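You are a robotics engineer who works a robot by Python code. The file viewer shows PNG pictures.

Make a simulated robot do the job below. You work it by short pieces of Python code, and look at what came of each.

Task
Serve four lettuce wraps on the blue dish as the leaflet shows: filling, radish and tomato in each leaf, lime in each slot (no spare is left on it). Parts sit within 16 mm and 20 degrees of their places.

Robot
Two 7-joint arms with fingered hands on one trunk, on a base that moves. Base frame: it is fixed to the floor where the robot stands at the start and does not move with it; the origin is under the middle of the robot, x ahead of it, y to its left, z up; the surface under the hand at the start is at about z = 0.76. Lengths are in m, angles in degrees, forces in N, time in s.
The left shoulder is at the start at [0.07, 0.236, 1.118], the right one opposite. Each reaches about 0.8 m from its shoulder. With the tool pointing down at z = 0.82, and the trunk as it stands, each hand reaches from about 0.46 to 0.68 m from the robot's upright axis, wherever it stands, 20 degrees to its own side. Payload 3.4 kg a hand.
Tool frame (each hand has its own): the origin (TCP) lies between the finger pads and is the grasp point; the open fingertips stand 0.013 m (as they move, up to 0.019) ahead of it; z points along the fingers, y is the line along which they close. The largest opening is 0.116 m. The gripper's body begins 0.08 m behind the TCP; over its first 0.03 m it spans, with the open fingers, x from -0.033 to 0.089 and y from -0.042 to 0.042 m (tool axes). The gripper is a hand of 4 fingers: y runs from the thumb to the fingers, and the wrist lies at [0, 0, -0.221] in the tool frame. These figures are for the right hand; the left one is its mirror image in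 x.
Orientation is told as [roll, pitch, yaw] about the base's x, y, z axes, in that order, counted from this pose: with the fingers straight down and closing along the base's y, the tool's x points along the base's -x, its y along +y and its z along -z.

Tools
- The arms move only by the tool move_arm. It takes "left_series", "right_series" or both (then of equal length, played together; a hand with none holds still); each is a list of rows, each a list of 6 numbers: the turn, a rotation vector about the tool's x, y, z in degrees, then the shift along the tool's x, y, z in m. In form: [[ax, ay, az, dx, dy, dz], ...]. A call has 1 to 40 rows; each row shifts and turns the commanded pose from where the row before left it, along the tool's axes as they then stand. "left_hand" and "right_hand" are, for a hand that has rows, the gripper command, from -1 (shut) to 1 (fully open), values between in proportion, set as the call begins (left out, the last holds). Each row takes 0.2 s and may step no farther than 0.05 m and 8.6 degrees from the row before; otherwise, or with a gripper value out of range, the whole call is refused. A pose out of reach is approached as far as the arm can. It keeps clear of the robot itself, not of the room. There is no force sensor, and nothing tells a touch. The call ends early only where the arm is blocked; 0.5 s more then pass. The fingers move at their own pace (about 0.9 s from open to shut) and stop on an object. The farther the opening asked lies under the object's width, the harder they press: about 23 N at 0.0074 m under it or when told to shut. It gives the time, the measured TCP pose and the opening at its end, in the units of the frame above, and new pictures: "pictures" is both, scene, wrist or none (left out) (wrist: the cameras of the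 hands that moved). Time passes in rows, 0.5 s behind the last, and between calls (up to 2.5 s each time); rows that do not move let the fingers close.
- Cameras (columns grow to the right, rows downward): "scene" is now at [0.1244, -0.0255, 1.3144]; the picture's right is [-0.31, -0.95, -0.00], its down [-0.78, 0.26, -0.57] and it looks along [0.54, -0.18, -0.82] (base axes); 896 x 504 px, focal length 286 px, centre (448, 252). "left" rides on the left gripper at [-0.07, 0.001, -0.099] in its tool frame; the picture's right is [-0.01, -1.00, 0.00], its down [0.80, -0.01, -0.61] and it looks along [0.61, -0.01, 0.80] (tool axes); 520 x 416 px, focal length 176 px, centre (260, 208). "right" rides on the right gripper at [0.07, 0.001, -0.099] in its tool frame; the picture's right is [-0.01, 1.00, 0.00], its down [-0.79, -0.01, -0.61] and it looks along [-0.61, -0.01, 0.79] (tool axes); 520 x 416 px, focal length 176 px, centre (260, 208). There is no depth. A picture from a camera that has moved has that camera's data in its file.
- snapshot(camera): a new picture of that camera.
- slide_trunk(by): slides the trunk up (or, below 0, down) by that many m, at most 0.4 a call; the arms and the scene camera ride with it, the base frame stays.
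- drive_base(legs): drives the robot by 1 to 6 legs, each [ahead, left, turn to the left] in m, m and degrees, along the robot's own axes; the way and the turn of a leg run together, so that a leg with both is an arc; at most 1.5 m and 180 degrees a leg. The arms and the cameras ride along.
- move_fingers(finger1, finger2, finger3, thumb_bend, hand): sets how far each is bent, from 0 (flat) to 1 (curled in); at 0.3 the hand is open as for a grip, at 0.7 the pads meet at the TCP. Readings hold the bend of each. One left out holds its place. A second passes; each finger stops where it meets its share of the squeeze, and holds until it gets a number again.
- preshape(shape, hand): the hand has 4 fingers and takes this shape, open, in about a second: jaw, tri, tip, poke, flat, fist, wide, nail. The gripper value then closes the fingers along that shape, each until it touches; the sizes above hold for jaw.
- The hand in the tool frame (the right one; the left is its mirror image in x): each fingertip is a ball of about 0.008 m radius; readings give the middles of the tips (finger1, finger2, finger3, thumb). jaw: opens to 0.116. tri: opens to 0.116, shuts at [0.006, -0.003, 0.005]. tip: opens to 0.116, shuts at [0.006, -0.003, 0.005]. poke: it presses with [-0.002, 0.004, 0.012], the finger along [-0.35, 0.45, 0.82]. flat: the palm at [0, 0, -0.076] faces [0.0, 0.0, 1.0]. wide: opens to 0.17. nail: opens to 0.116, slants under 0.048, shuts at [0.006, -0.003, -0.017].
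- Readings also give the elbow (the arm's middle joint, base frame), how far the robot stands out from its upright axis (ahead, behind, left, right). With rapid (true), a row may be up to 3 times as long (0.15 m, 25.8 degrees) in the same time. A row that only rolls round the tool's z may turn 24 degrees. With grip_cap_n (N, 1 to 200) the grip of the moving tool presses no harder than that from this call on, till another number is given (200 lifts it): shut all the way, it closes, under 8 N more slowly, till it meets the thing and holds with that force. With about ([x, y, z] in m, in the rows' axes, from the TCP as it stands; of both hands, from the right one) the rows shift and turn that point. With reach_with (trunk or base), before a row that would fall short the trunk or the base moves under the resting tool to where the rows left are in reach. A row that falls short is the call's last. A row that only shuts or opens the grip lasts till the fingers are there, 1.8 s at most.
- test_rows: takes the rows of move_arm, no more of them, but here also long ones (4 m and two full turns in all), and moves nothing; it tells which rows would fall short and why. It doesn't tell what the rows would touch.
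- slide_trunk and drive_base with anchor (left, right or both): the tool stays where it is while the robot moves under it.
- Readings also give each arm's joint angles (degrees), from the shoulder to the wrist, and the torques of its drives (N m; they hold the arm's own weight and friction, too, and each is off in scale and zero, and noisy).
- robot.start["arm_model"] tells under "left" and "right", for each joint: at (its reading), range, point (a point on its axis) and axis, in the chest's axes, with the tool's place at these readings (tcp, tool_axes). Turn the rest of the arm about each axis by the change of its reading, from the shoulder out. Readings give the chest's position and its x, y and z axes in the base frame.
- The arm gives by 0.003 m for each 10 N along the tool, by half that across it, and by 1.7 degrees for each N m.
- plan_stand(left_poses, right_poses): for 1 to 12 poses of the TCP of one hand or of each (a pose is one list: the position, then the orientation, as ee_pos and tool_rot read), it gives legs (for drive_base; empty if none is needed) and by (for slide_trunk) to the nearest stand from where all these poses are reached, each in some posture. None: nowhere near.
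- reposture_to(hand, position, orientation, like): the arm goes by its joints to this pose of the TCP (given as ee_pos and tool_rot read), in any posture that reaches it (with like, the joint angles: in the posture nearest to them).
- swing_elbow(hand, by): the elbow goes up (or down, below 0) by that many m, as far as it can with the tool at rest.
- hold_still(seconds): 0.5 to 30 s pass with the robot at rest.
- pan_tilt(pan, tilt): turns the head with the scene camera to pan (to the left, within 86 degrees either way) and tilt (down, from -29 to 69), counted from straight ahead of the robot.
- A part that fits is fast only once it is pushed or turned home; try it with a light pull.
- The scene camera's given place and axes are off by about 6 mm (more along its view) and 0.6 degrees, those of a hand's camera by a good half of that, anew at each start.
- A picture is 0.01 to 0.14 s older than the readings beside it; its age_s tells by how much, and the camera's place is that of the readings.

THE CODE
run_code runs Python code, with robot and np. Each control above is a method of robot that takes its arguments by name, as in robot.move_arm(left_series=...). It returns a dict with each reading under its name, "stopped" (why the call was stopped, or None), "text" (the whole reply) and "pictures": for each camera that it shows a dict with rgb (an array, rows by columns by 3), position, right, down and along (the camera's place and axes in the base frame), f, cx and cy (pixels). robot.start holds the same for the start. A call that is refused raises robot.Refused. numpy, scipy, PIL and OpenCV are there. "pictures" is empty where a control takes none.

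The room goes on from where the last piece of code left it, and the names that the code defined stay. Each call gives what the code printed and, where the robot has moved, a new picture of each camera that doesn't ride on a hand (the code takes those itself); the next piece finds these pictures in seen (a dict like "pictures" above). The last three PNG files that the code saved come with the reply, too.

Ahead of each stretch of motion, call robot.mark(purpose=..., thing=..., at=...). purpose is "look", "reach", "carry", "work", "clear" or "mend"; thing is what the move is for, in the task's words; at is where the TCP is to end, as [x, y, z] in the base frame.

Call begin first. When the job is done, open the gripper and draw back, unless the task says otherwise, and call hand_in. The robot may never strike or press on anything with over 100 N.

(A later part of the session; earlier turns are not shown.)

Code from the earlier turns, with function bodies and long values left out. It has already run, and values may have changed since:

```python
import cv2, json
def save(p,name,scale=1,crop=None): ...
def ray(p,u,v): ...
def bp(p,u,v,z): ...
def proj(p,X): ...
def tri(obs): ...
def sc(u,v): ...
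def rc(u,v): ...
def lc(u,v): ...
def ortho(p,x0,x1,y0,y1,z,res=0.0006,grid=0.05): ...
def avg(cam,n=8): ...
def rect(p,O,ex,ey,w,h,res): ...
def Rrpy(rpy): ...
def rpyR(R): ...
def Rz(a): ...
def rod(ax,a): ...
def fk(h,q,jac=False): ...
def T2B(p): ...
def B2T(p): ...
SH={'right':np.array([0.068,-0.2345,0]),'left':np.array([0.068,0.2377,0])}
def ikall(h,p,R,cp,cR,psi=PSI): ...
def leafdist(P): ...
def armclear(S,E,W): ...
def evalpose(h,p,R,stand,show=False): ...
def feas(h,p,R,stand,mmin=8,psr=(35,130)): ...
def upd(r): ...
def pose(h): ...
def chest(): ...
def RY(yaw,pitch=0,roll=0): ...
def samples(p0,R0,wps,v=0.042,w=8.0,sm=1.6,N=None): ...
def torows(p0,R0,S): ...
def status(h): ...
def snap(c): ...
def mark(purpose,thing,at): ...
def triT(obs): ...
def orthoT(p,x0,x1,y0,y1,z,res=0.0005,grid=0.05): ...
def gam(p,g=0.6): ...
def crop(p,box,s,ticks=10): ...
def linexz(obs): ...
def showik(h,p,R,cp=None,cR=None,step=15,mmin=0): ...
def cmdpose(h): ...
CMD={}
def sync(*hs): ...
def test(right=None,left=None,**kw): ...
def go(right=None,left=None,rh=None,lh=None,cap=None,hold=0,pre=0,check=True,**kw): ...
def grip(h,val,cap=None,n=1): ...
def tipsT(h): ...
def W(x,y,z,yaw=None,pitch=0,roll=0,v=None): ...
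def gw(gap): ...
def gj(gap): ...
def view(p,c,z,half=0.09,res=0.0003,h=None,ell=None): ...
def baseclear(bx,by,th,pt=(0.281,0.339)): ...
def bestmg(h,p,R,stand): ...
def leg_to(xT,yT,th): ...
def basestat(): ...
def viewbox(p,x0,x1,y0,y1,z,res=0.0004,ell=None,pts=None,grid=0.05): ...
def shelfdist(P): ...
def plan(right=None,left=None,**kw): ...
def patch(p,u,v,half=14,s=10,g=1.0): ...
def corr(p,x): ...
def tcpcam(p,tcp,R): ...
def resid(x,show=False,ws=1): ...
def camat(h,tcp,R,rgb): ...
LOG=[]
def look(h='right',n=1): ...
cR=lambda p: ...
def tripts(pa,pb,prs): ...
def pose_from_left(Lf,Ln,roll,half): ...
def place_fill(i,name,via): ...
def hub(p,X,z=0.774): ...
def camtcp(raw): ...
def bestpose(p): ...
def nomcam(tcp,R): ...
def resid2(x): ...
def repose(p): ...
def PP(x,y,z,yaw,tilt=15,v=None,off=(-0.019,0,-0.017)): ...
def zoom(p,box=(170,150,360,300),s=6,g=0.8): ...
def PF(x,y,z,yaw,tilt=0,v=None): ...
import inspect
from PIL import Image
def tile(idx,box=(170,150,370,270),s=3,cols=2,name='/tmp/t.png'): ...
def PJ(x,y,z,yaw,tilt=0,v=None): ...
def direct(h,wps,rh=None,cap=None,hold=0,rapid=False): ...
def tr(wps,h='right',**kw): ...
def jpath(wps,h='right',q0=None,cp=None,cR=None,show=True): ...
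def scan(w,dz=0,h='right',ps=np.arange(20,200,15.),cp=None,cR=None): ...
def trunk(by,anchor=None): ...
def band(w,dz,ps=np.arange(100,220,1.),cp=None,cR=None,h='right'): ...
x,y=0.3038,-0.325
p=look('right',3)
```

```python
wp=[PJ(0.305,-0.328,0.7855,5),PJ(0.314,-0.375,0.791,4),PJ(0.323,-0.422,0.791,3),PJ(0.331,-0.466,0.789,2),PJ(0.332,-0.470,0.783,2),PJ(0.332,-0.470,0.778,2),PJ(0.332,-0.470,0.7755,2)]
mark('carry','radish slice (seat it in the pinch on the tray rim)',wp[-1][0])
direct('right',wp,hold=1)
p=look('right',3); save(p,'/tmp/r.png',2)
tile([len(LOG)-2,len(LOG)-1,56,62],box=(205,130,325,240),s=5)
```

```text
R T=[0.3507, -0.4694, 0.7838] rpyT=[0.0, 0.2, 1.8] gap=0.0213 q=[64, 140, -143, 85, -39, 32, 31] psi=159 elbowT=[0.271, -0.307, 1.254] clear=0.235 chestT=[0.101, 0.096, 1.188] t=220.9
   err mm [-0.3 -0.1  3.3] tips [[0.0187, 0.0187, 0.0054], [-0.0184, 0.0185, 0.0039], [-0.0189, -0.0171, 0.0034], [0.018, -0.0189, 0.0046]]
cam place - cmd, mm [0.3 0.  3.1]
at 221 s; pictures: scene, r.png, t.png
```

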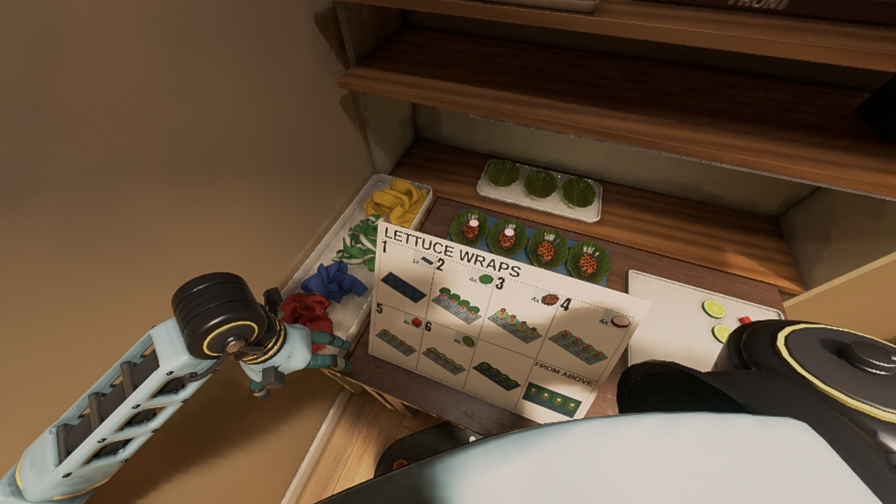

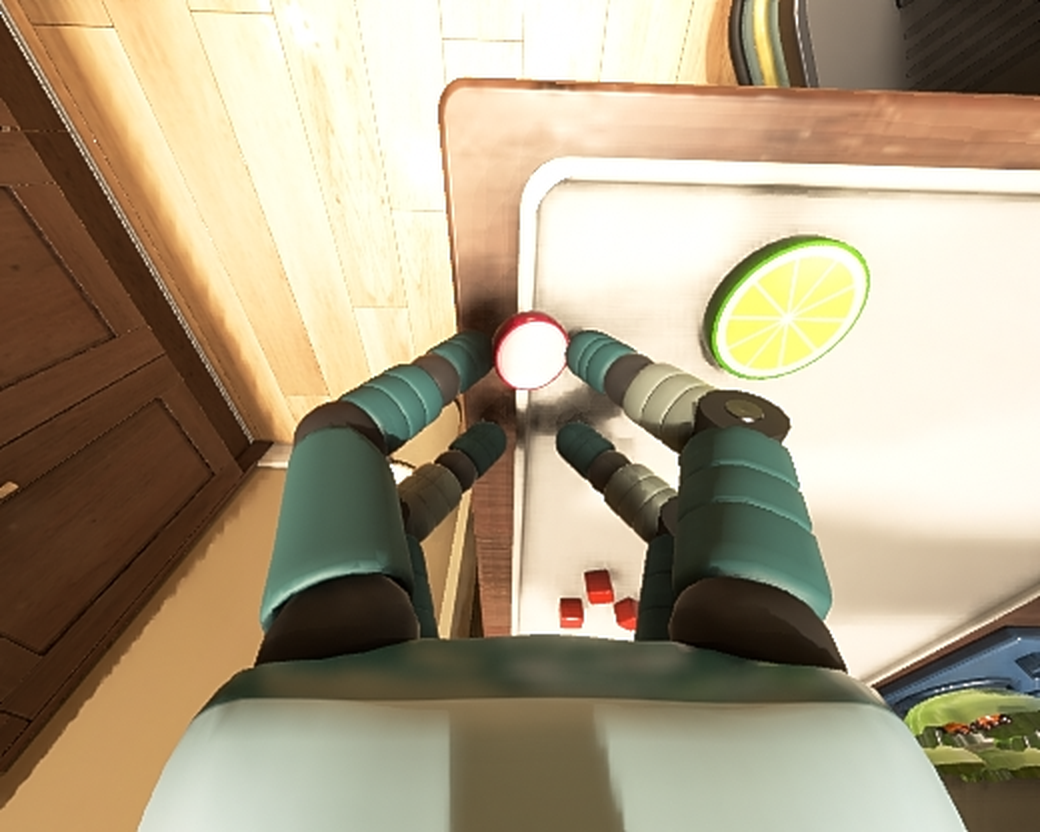

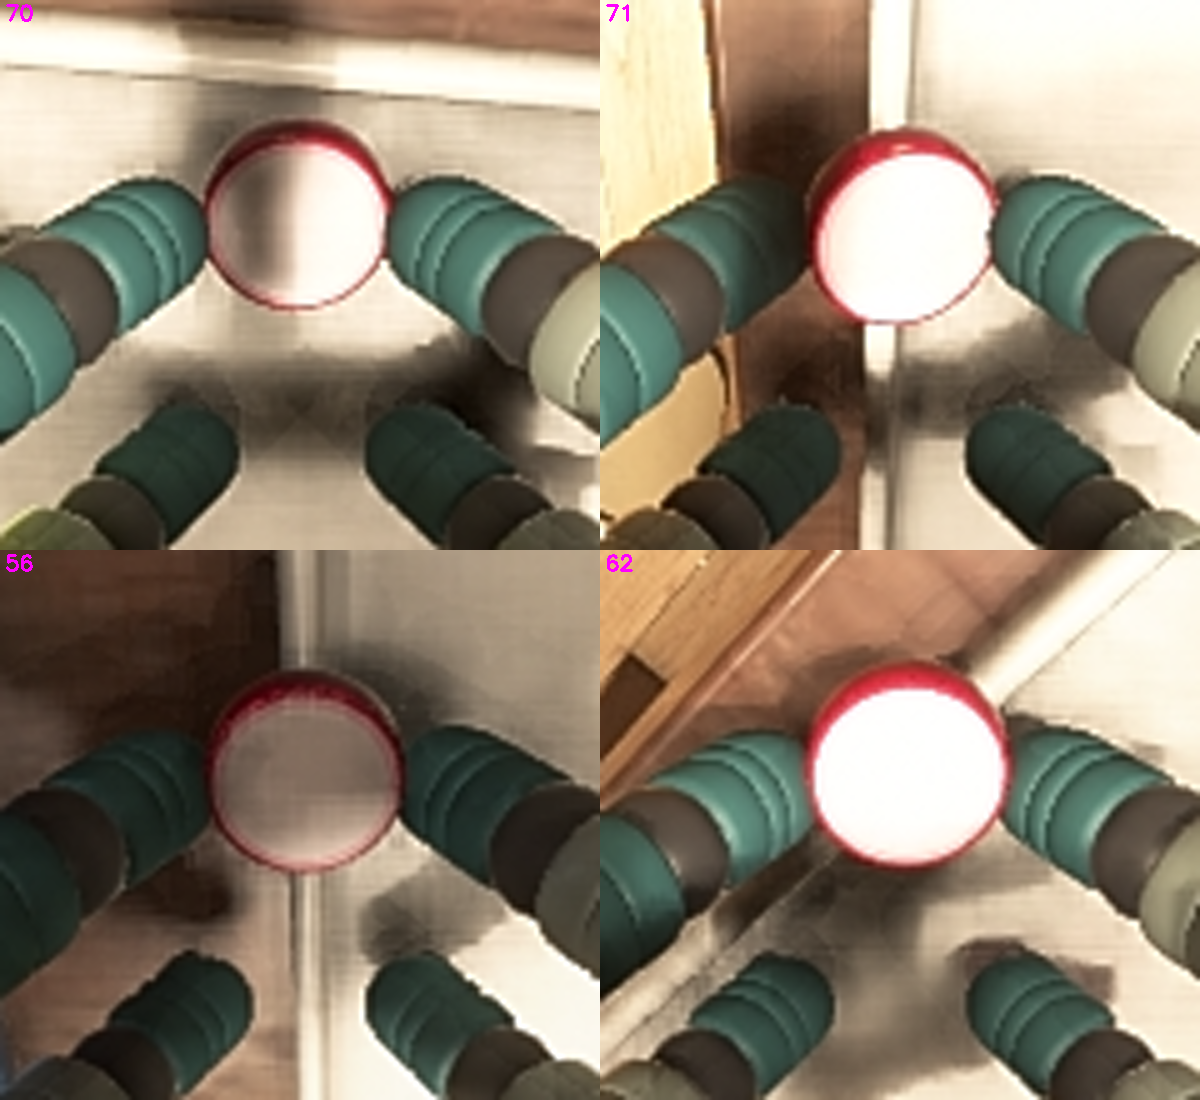

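```python
from scipy.optimize import least_squares
def toolcam(q):
    P,R=q['cmd'];return dict(q,position=R.T@(q['position']-P),right=R.T@q['right'],down=R.T@q['down'],along=R.T@q['along'])
def projn(c,X):
    d=np.atleast_2d(X)-c['position'];z=d@c['along'];return np.stack([c['cx']+c['f']*(d@c['right'])/z,c['cy']+c['f']*(d@c['down'])/z],1)
def redge(q,c0,rmin=10,rmax=24):
    """inner edge of the red ring, along rays"""
    a=q['rgb'].astype(np.float32);red=(a[...,0]-a[...,1])/(a[...,0]+a[...,1]+20);pts=[]
    for t in np.radians(np.arange(0,360,6)):
        rr=np.arange(rmin,rmax,0.1);xs=(c0[0]+rr*np.cos(t)-0.5).astype(np.float32);ys=(c0[1]+rr*np.sin(t)-0.5).astype(np.float32)
        v=cv2.remap(red,xs[None],ys[None],cv2.INTER_LINEAR)[0];b=v[:20].mean();m=v.max()
        if m-b<0.06: continue
        k=np.argmax(v>b+min(0.5*(m-b),0.12));pts.append([xs[k]+.5,ys[k]+.5])
    return np.array(pts)
def fitdisc(q,pts,r,x0):
    c=toolcam(q);d=c['along']+(pts[:,:1]-c['cx'])/c['f']*c['right']+(pts[:,1:]-c['cy'])/c['f']*c['down']
    def res(v):
        n=np.array([v[3],v[4],1.]);t=((v[:3]-c['position'])@n)/(d@n);X=c['position']+t[:,None]*d
        return 1000*(np.linalg.norm(X-v[:3],axis=1)-r)
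    s=least_squares(res,x0,loss='soft_l1',f_scale=0.3);return s.x,np.std(s.fun)
for i,c0 in ((55,(266,173)),(56,(266,176)),(57,(266,175)),(61,(266,171)),(62,(266,175)),(63,(266,173)),(70,(264,175)),(71,(266,177))):
    pts=redge(LOG[i],c0);v,e=fitdisc(LOG[i],pts,0.0116,np.array([0.019,0,0.006,0,0]))
    print(i,len(pts),(1000*v[:3]).round(1),'tilt x,y',np.degrees(np.arctan(v[3:])).round(1),round(e,2))
```

```text
55 44 [19.1 -0.1  8.9] tilt x,y [-0.7  8.6] 0.24
56 60 [18.9 -0.2  5.2] tilt x,y [-0.7 -0.9] 0.16
57 60 [19.7 -0.2  5.6] tilt x,y [-7.   0.8] 0.31
61 60 [20.9  0.2  8.3] tilt x,y [-2.3 -0.7] 0.15
62 60 [22.1  0.1  0.8] tilt x,y [-0.4 -1.2] 0.07
63 60 [20.9  0.1  5.3] tilt x,y [-10.5  -0.4] 0.47
70 57 [16.9 -0.9 11.5] tilt x,y [-4.   1.7] 0.22
71 58 [18.4  0.3  4.7] tilt x,y [ -2.6 -17.6] 0.12
at 221 s; pictures: none, as the robot has not moved
```

```python
wp=[PJ(0.332,-0.4715,0.783,2),PJ(0.332,-0.4793,0.783,2),PJ(0.332,-0.4793,0.779,2),PJ(0.332,-0.4793,0.7765,2)]
mark('mend','radish slice (level it in the pinch)',wp[-1][0])
direct('right',wp,hold=1)
p=look('right',3); save(p,'/tmp/r.png',2)
tile([len(LOG)-2,len(LOG)-1],box=(205,130,325,240),s=5)
pts=redge(p,(266,177));v,e=fitdisc(p,pts,0.0116,np.array([0.019,0,0.006,0,0]))
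print(len(pts),(1000*v[:3]).round(1),'tilt x,y',np.degrees(np.arctan(v[3:])).round(1),round(e,2))
```

```text
R T=[0.3508, -0.4795, 0.7821] rpyT=[0.0, 0.2, 1.8] gap=0.0212 q=[66, 140, -143, 82, -39, 33, 30] psi=157 elbowT=[0.267, -0.308, 1.244] clear=0.234 chestT=[0.101, 0.096, 1.186] t=222.1
   err mm [-0.2 -0.9  0.6] tips [[0.0194, 0.018, 0.0047], [-0.0184, 0.0185, 0.0039], [-0.0189, -0.0171, 0.0034], [0.0179, -0.0191, 0.005]]
cam place - cmd, mm [-1.2 -2.2 -0.4]
60 [17.1 -0.7  4.4] tilt x,y [-6.6 -1.8] 0.14
at 222 s; pictures: scene, r.png, t.png
```

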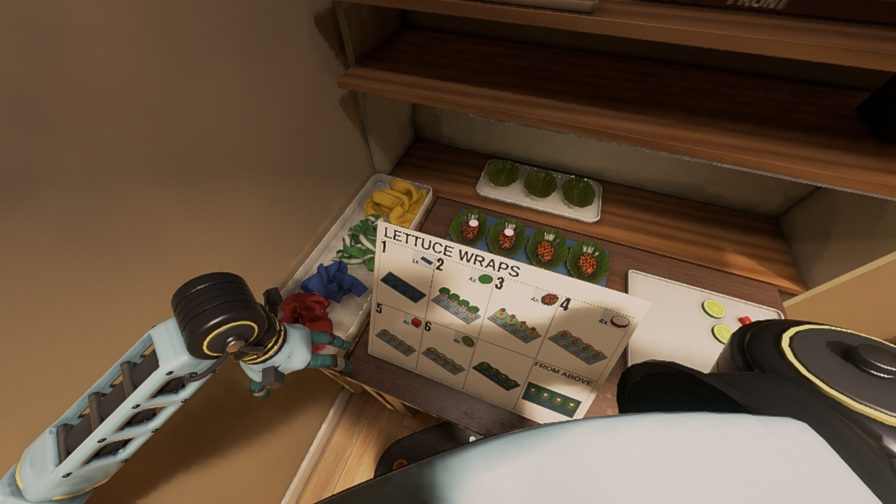

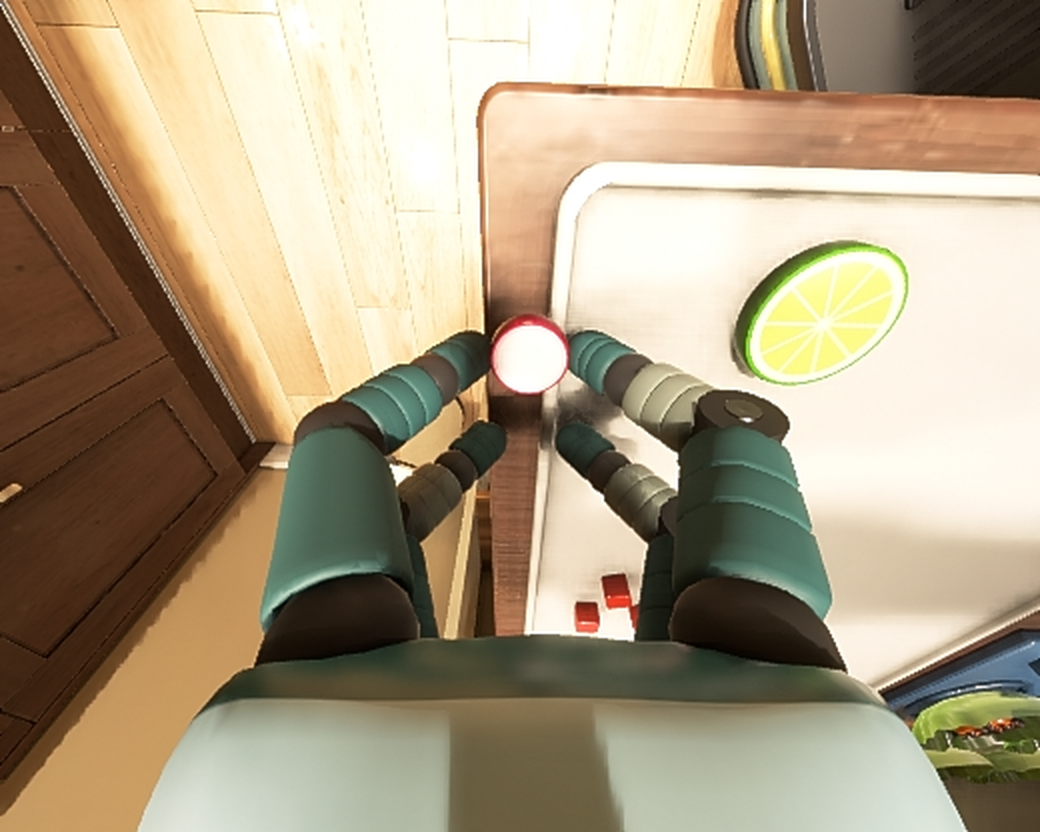

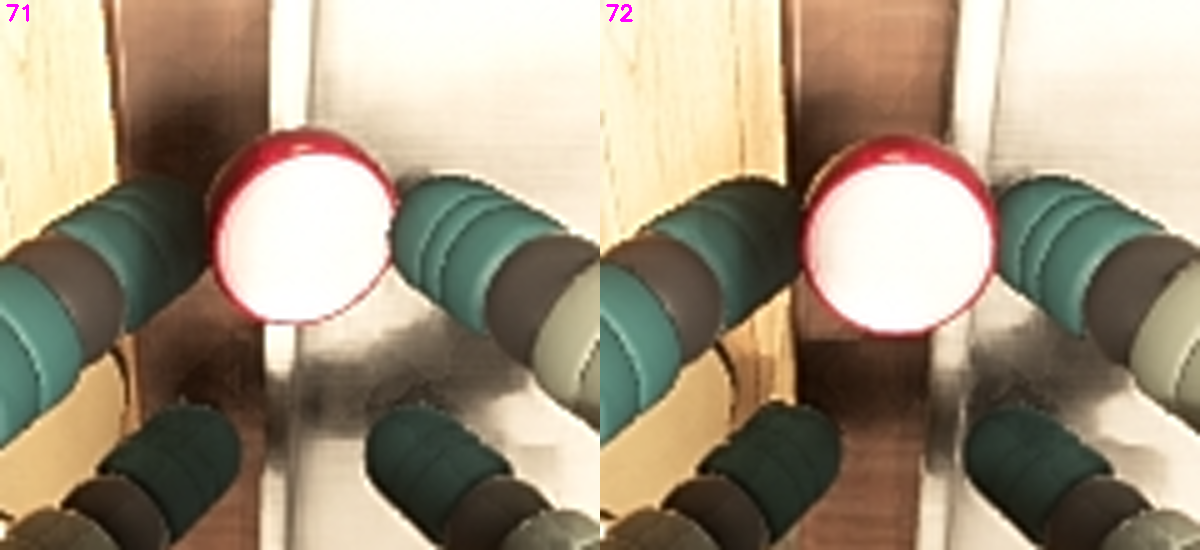

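```python
wp=[PJ(0.334,-0.474,0.80,4,v=0.016),PJ(0.40,-0.42,0.825,32),PJ(0.55,-0.29,0.828,95),PJ(0.67,-0.15,0.823,148),PJ(0.702,0.0,0.823,174),PJ(0.704,0.04,0.823,178),PJ(0.7115,0.0615,0.81,178,v=0.02)]
mark('carry','radish slice',PJ(0.7135,0.062,0.80,178)[0])
go(right=wp,w=8.4)
p=look('right',3); save(gam(p,0.7),'/tmp/r.png',2)
Image.fromarray(viewbox(gam(p,0.6),0.65,0.77,-0.085,0.205,0.790,res=0.00022,grid=0.02).astype(np.uint8)).save('/tmp/v.png')
pts=redge(p,(266,177));v,e=fitdisc(p,pts,0.0116,np.array([0.019,0,0.006,0,0]))
print(len(pts),(1000*v[:3]).round(1),'tilt x,y',np.degrees(np.arctan(v[3:])).round(1),round(e,2))
```

```text
R T=[0.694, 0.0626, 0.814] rpyT=[0.1, -0.1, 178.2] gap=0.0209 q=[42, 70, -58, 96, -106, 78, -26] psi=87 elbowT=[0.525, -0.182, 1.109] clear=0.136 chestT=[0.102, 0.096, 1.186] t=228.7
   err mm [ 1.5  0.4 -1. ]
cam place - cmd, mm [ 1.1  0.5 -3.3]
60 [17.8 -1.   2.8] tilt x,y [-6.   5.9] 0.56
at 229 s; pictures: scene, r.png, v.png
```

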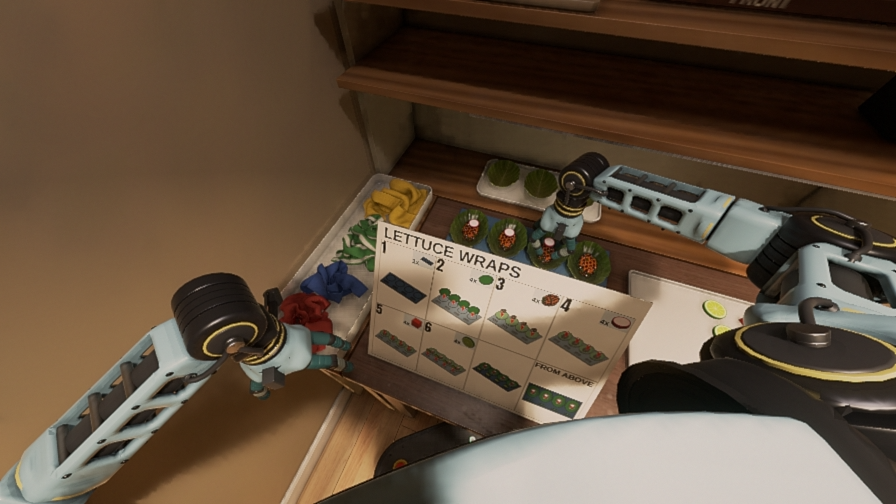

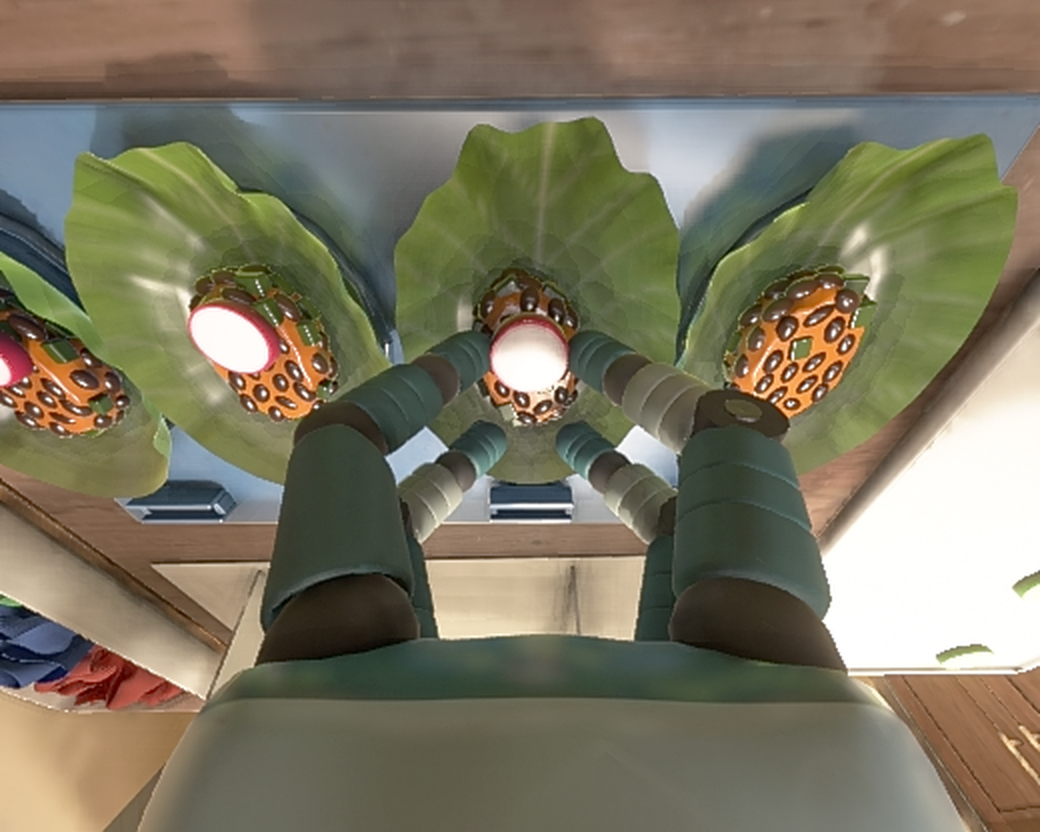

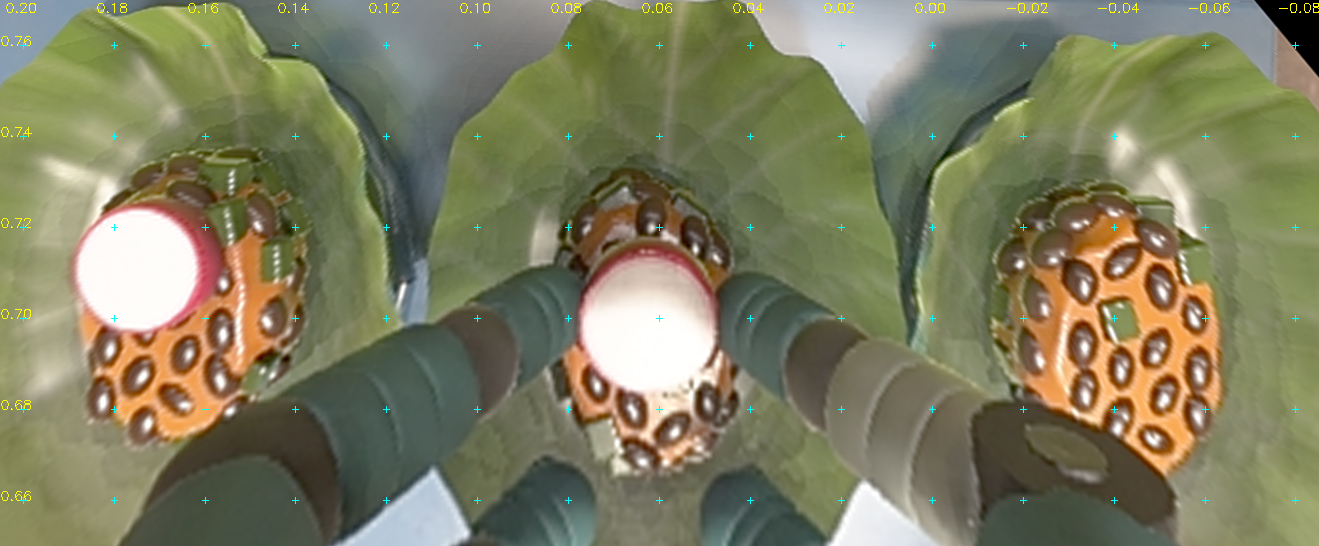

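```python
go(right=[PJ(0.7105,0.0617,0.8005,178,v=0.006)])
mark('clear','radish slice',PJ(0.7105,0.0617,0.81,178)[0])
direct('right',[PJ(0.7105,0.0617,0.801,178),PJ(0.7105,0.0617,0.802,178),PJ(0.7105,0.0617,0.81,178)],rh=gj(0.034))
p=look('right',2); save(gam(p,0.7),'/tmp/a.png',2)
cp0,cR0=chest()
def reachd(w,dz=0):
    S=cp0+[0,0,dz]+cR0@SH['right'];return np.linalg.norm(w[0]-0.221*w[1][:,2]-S)
for dz in (0,-0.02,-0.04,-0.06):
    print(dz,[round(reachd(w,dz),4) for w in (PJ(0.688,-0.452,0.773,90),PJ(0.7275,-0.405,0.775,90),PJ(0.7275,-0.39,0.775,130))])
ims=[]
for i,q in enumerate(LOG):
    c=B2T(q['position']);uv=projn(q,T2B([0.688,-0.452,0.771]))[0];z=(T2B([0.688,-0.452,0.771])-q['position'])@q['along']
    if z>0.03 and 5<uv[0]<515 and 5<uv[1]<320: print(i,c.round(3),uv.round(),round(z,3))
```

```text
R T=[0.6931, 0.0629, 0.8049] rpyT=[0.0, 0.0, 178.2] gap=0.0209 q=[42, 69, -59, 95, -107, 76, -26] psi=87 elbowT=[0.524, -0.184, 1.105] clear=0.133 chestT=[0.101, 0.096, 1.186] t=229.8
   err mm [ 1.6  0.5 -0.6]
R T=[0.6926, 0.0632, 0.813] rpyT=[0.1, 0.0, 178.2] gap=0.0343 q=[42, 70, -58, 96, -106, 77, -26] psi=88 elbowT=[0.527, -0.183, 1.112] clear=0.138 chestT=[0.101, 0.096, 1.186] t=231.5
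   err mm [ 1.1  0.9 -2. ] tips [[0.0195, 0.025, 0.0049], [-0.0193, 0.0246, 0.004], [-0.0185, -0.0245, 0.0048], [0.0178, -0.0243, 0.0043]]
cam place - cmd, mm [ 1.4 -1.2 -2.7]
0 [np.float64(0.5789), np.float64(0.5764), np.float64(0.5612)]
-0.02 [np.float64(0.5727), np.float64(0.5703), np.float64(0.5549)]
-0.04 [np.float64(0.5672), np.float64(0.5649), np.float64(0.5493)]
-0.06 [np.float64(0.5624), np.float64(0.5601), np.float64(0.5444)]
9 [ 0.618 -0.5    0.919] [174. 145.] 0.146
10 [ 0.622 -0.502  0.885] [158. 160.] 0.118
11 [ 0.622 -0.502  0.883] [156. 161.] 0.117
37 [ 0.628 -0.38   0.896] [393.   5.] 0.091
38 [ 0.628 -0.38   0.896] [393.   5.] 0.091
39 [ 0.526 -0.423  0.859] [ 74. 237.] 0.127
40 [ 0.528 -0.423  0.854] [ 68. 241.] 0.122
41 [ 0.528 -0.423  0.854] [ 68. 241.] 0.122
42 [ 0.528 -0.423  0.875] [ 91. 221.] 0.139
43 [ 0.528 -0.423  0.875] [ 91. 221.] 0.139
59 [ 0.341 -0.465  0.899] [ 99. 293.] 0.257
60 [ 0.344 -0.463  0.877] [ 86. 308.] 0.237
61 [ 0.344 -0.463  0.875] [ 85. 309.] 0.236
62 [ 0.346 -0.512  0.878] [125. 317.] 0.258
at 232 s; pictures: scene, a.png
```

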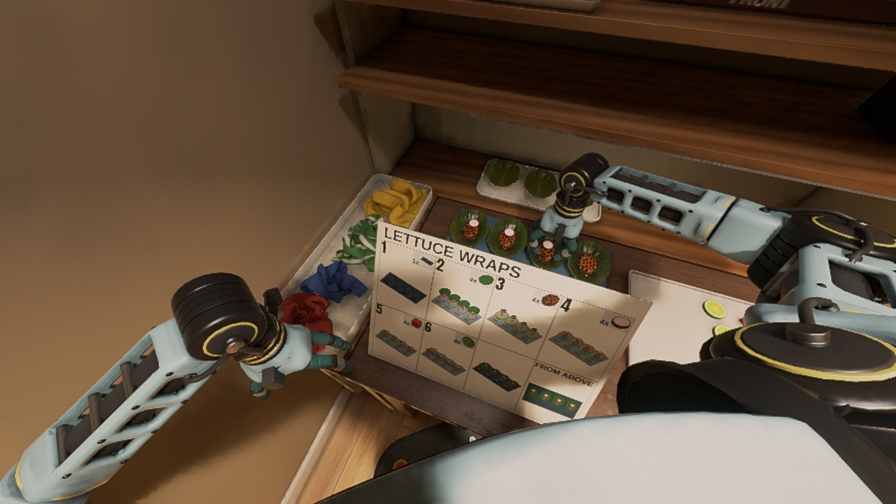

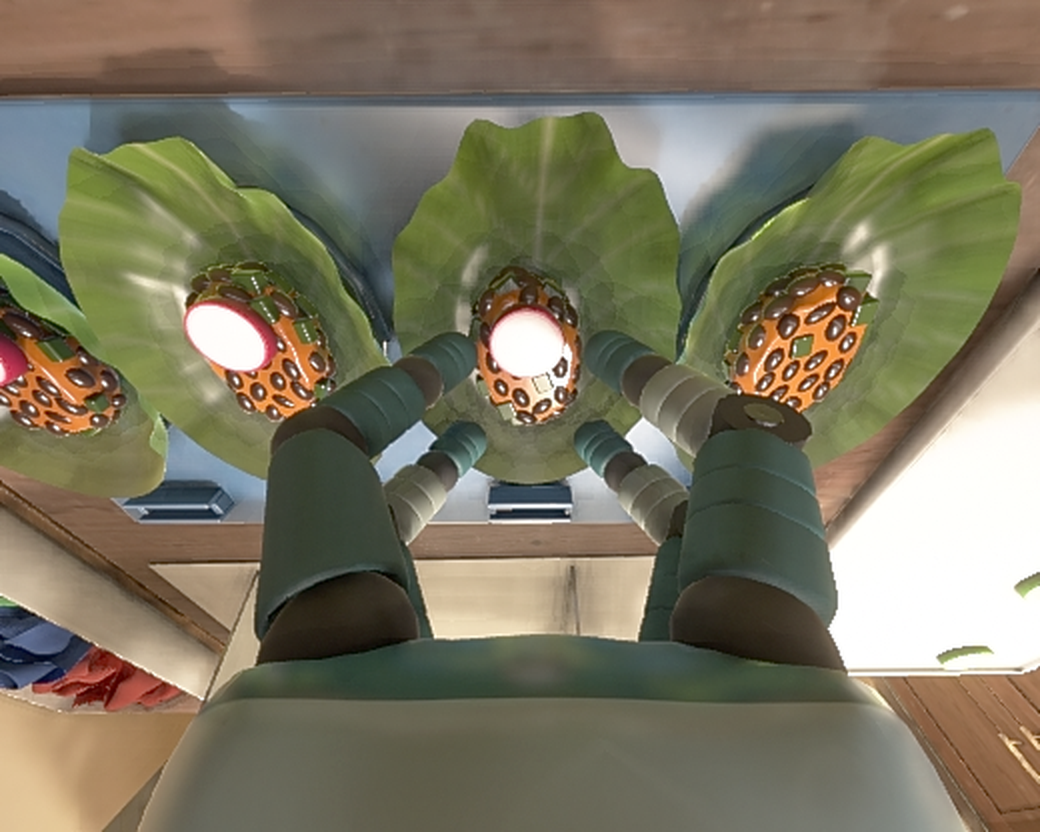

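```python
mark('reach','radish slice',PJ(0.688,-0.452,0.7735,90)[0])
wp=[PJ(0.708,0.058,0.819,178,v=0.02),PJ(0.70,0.02,0.823,174),PJ(0.685,-0.14,0.826,148),PJ(0.665,-0.32,0.835,110),PJ(0.672,-0.435,0.838,90)]
go(right=wp)
trunk(-0.04)
p=look('right',3); save(p,'/tmp/r.png',2)
Image.fromarray(viewbox(p,0.62,0.74,-0.49,-0.31,0.7712,res=0.00016,grid=0.02).astype(np.uint8)).save('/tmp/v.png')
```

```text
R T=[0.673, -0.4151, 0.8417] rpyT=[0.1, -0.2, 90.1] gap=0.0344 q=[37, 105, -96, 56, -39, 55, -28] psi=148 elbowT=[0.449, -0.276, 1.219] clear=0.222 chestT=[0.103, 0.095, 1.186] t=235.1
   err mm [ 1.   0.9 -1.3]
trunk moved -0.0394 None
R T=[0.6719, -0.4153, 0.8029] rpyT=[0.1, 0.0, 90.1] gap=0.0344 q=[39, 105, -97, 56, -41, 56, -28] psi=147 elbowT=[0.449, -0.276, 1.176] clear=0.192 chestT=[0.103, 0.095, 1.146] t=236.1
   err mm [-0.1  0.7 -0.1]
cam place - cmd, mm [ 1.5 -0.8 -1.2]
at 236 s; pictures: scene, r.png, v.png
```

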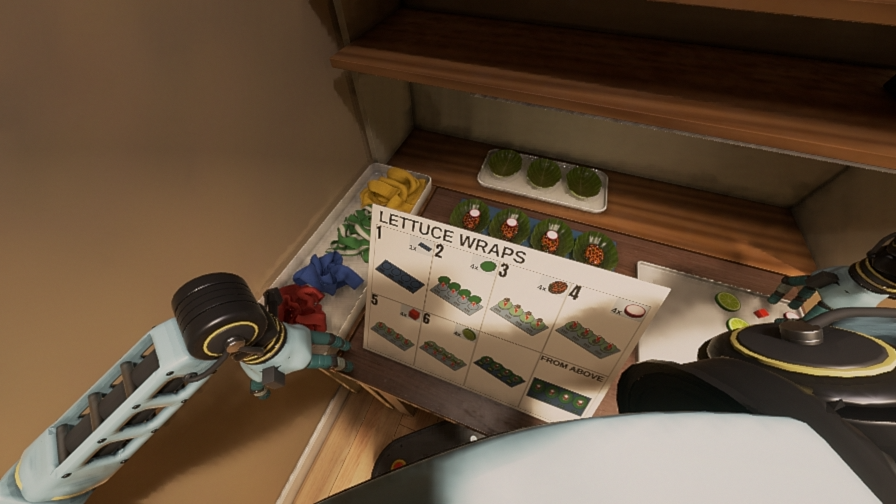

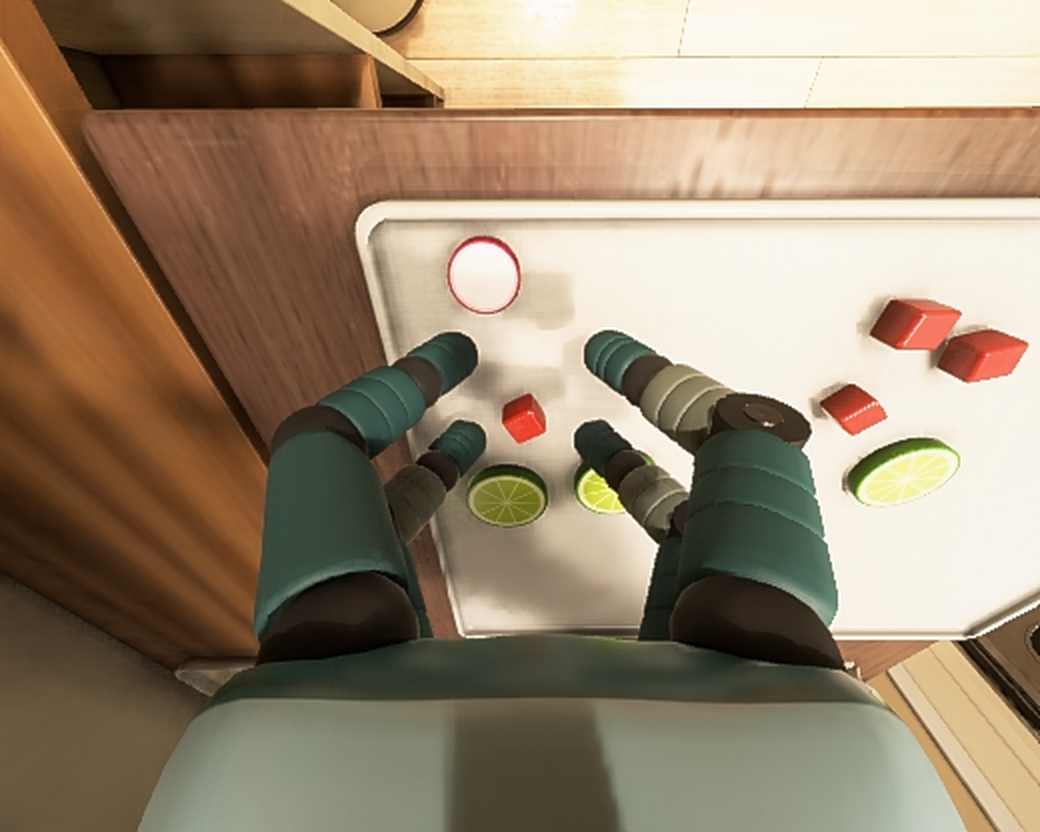

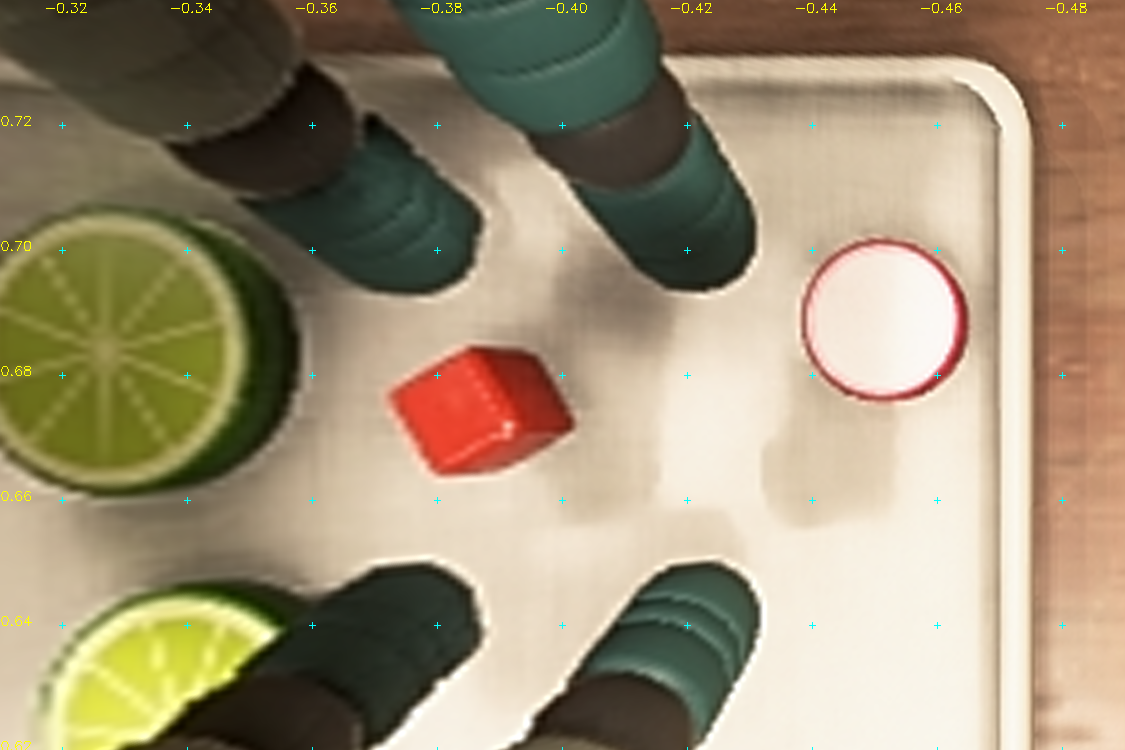

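```python
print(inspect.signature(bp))
for uv in ((220,47),(222,52),(213,52),(188,30),(188,52)):
    print(uv,B2T(bp(p,*uv,0.0)).round(3))
for uv in ((43,56),(95,335),(200,56)):
    print(uv,B2T(bp(p,*uv,0.76)).round(3))
Image.fromarray(cv2.resize(p['rgb'][0:110,0:280].astype(np.uint8),None,fx=4.5,fy=4.5,interpolation=cv2.INTER_CUBIC)).save('/tmp/t.png')
s=snap('scene');save(gam(s,0.7),'/tmp/s.png',1.5)
```

```text
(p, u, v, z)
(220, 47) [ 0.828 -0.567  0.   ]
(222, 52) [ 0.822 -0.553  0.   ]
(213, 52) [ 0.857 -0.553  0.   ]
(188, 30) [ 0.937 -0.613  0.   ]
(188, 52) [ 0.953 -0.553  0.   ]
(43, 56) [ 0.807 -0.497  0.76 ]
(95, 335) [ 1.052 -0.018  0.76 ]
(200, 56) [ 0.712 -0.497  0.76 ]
at 236 s; pictures: t.png, s.png
```

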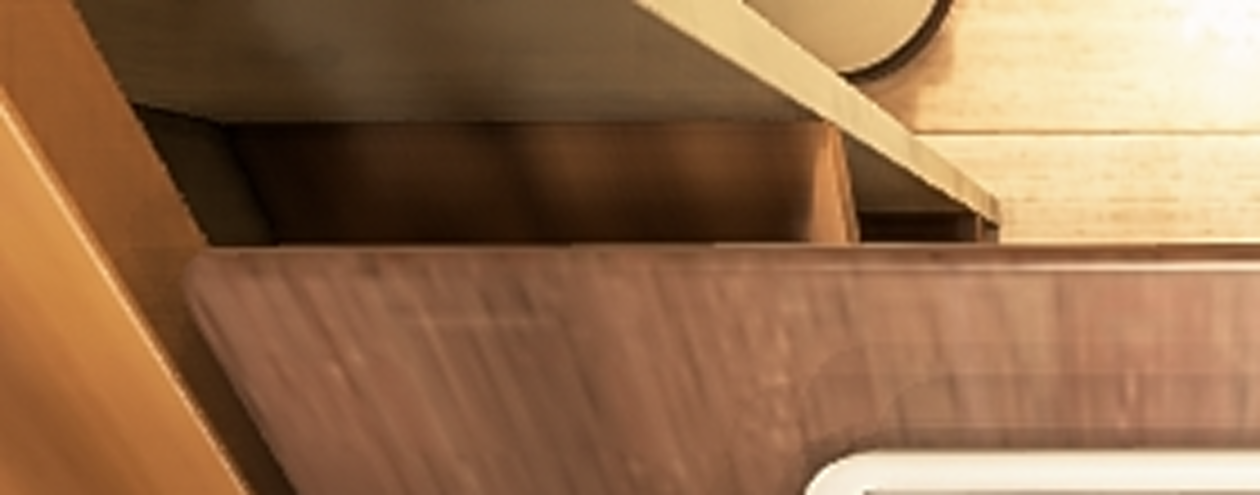

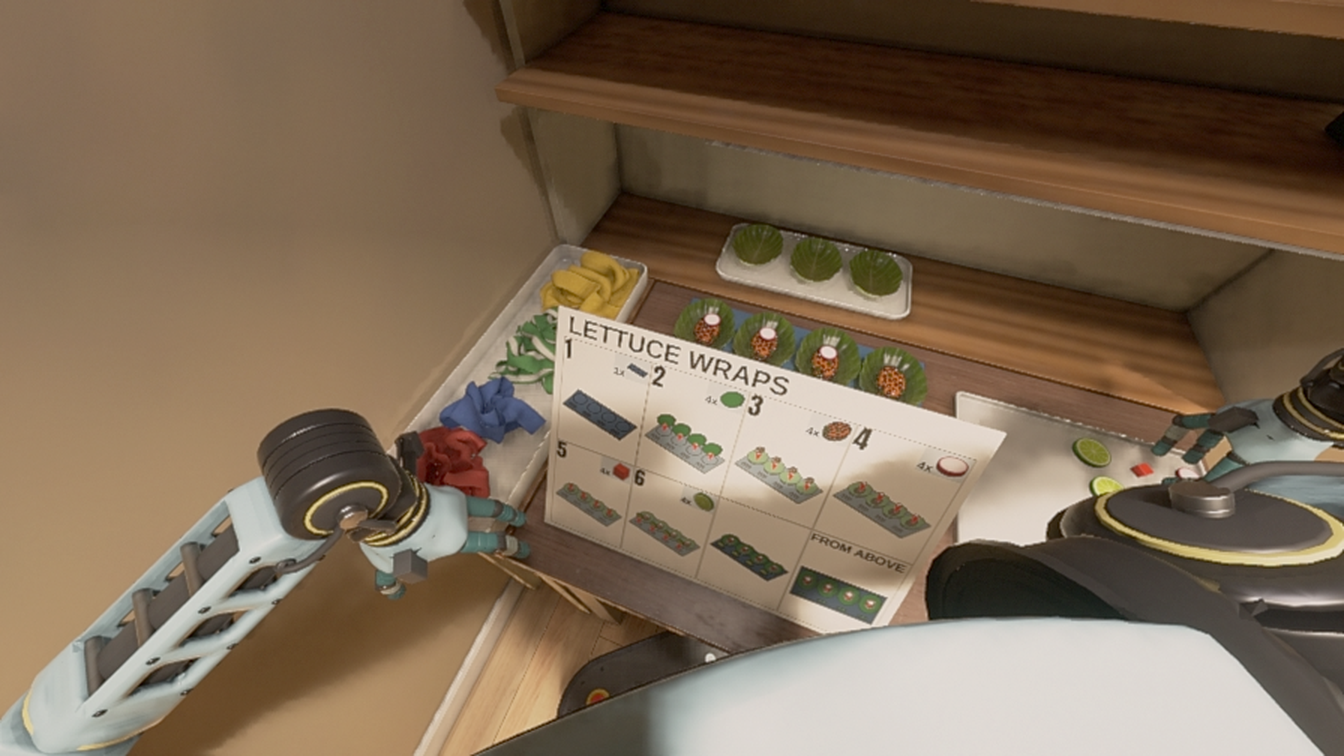

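```python
x,y=0.689,-0.4511
go(right=[PJ(x-0.001,y+0.001,0.787,90,v=0.012),PJ(x,y,0.7745,90,v=0.006)])
p=look('right')
direct('right',[PJ(x,y,0.773,90)],rh=gj(0.016),cap=1.5,hold=3)
p=look('right',3)
tile([len(LOG)-2,len(LOG)-1],box=(205,130,325,240),s=5)
Image.fromarray(viewbox(p,0.65,0.75,-0.49,-0.37,0.775,res=0.000125,grid=0.01).astype(np.uint8)).save('/tmp/v.png')
pts=redge(p,(266,173));v,e=fitdisc(p,pts,0.0116,np.array([0.019,0,0.006,0,0]))
print(len(pts),(1000*v[:3]).round(1),'tilt x,y',np.degrees(np.arctan(v[3:])).round(1),round(e,2))
```

```text
R T=[0.6893, -0.4304, 0.7801] rpyT=[0.1, 0.0, 90.1] gap=0.0344 q=[40, 94, -104, 37, -30, 60, -36] psi=152 elbowT=[0.473, -0.259, 1.134] clear=0.176 chestT=[0.102, 0.096, 1.148] t=237.8
   err mm [0.3 1.7 0.6]
cam place - cmd, mm [ 0.4 -0.4 -0. ]
R T=[0.6872, -0.4315, 0.7795] rpyT=[0.2, 0.2, 90.1] gap=0.0234 q=[40, 93, -104, 37, -30, 60, -36] psi=152 elbowT=[0.474, -0.262, 1.134] clear=0.176 chestT=[0.1, 0.097, 1.147] t=239.0
   err mm [-1.8  0.6  1.5] tips [[0.0193, 0.02, 0.0042], [-0.0184, 0.0169, 0.004], [-0.0193, -0.0179, 0.0042], [0.0183, -0.0191, 0.0044]]
cam place - cmd, mm [-0.2  0.4  0.7]
60 [18.   0.6 10.7] tilt x,y [-4.1 -1.3] 0.23
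at 239 s; pictures: scene, t.png, v.png
```

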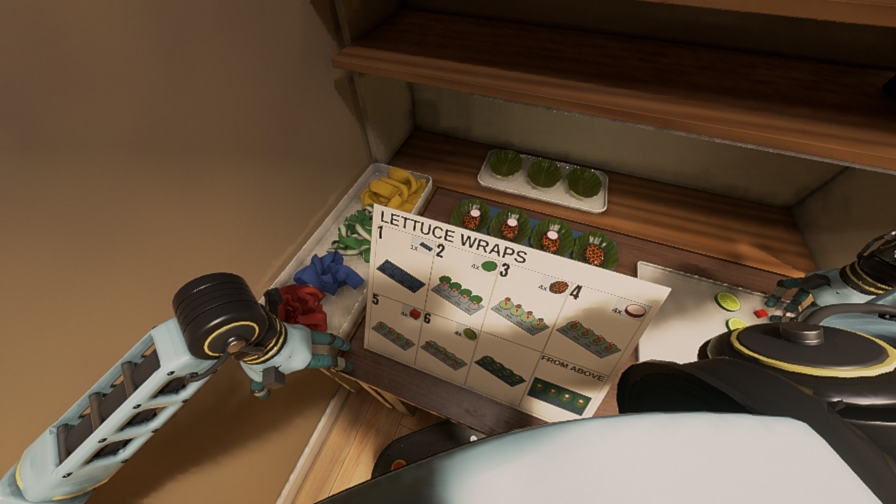

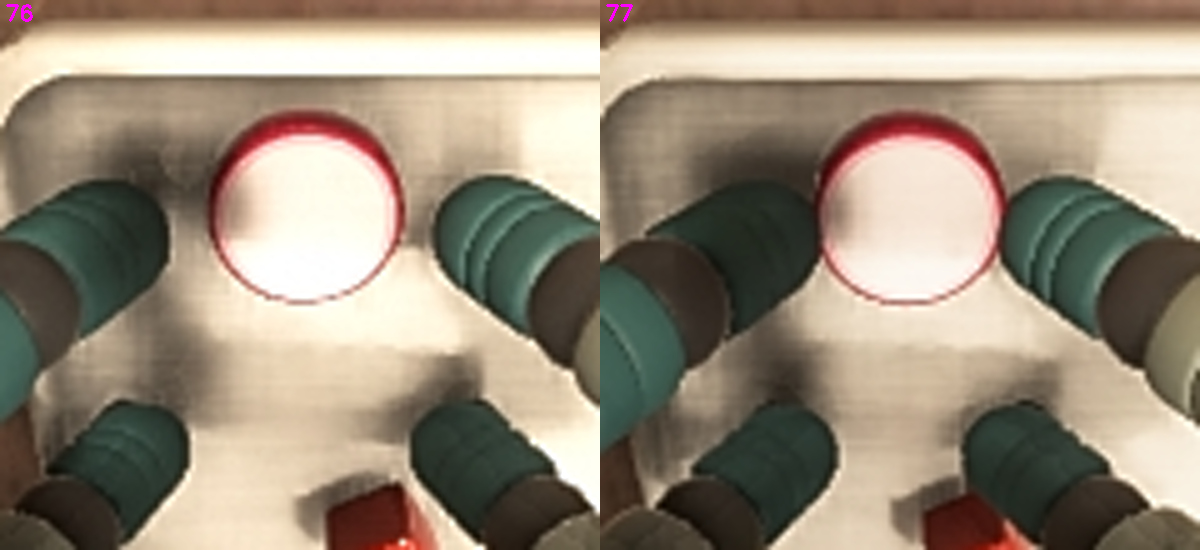

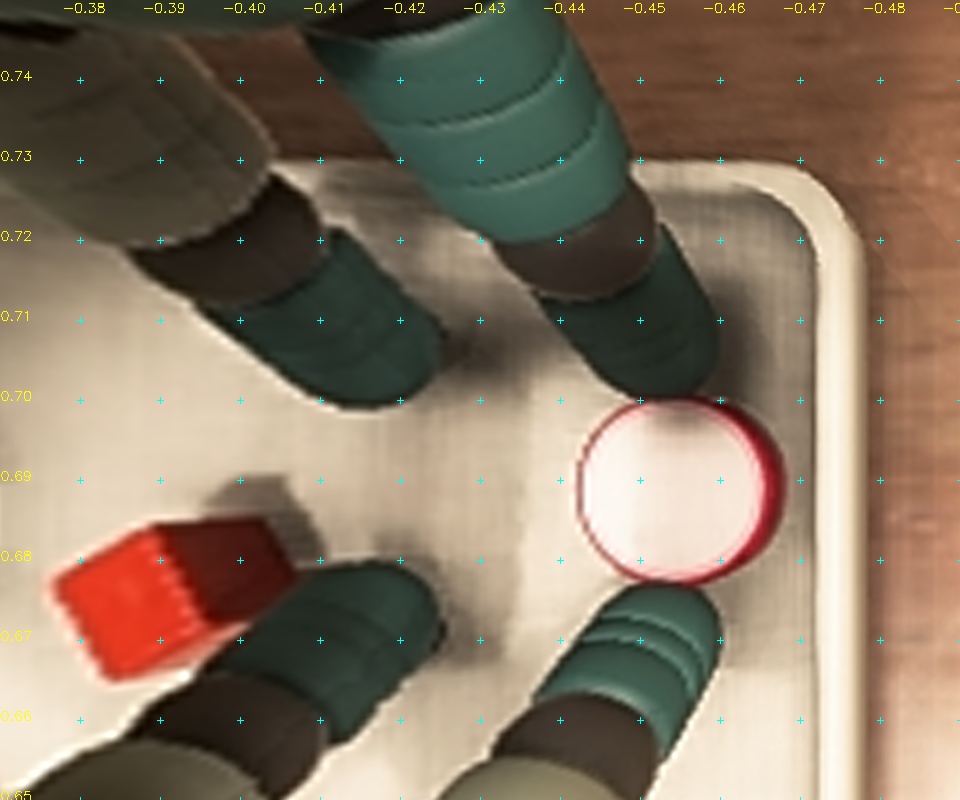

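```python
wp=[PJ(0.691,-0.451,0.7865,90),PJ(0.711,-0.430,0.7915,90),PJ(0.7275,-0.407,0.789,90),PJ(0.7287,-0.404,0.783,90),PJ(0.7287,-0.404,0.7785,90),PJ(0.7287,-0.404,0.7758,90)]
print([round(reachd(w,-0.04),4) for w in wp])
mark('carry','radish slice (seat it in the pinch on the tray rim)',wp[-1][0])
direct('right',wp,hold=1)
p=look('right',3); save(p,'/tmp/r.png',2)
tile([len(LOG)-2,len(LOG)-1],box=(205,130,325,240),s=5)
pts=redge(p,(266,176));v,e=fitdisc(p,pts,0.0116,np.array([0.019,0,0.006,0,0]))
print(len(pts),(1000*v[:3]).round(1),'tilt x,y',np.degrees(np.arctan(v[3:])).round(1),round(e,2))
```

```text
[np.float64(0.5653), np.float64(0.5643), np.float64(0.5627), np.float64(0.5632), np.float64(0.5643), np.float64(0.565)]
R T=[0.728, -0.3843, 0.7809] rpyT=[0.1, 0.1, 90.2] gap=0.0233 q=[42, 91, -92, 39, -47, 62, -25] psi=138 elbowT=[0.484, -0.252, 1.13] clear=0.170 chestT=[0.102, 0.096, 1.148] t=240.6
   err mm [-0.7  0.7  0.1] tips [[0.0187, 0.019, 0.0049], [-0.0184, 0.0169, 0.004], [-0.0185, -0.0162, 0.0046], [0.0183, -0.0191, 0.0044]]
cam place - cmd, mm [ 0.6 -0.4 -1.5]
60 [18.2  0.   4.8] tilt x,y [-5.7 -2.4] 0.13
at 241 s; pictures: scene, r.png, t.png
```

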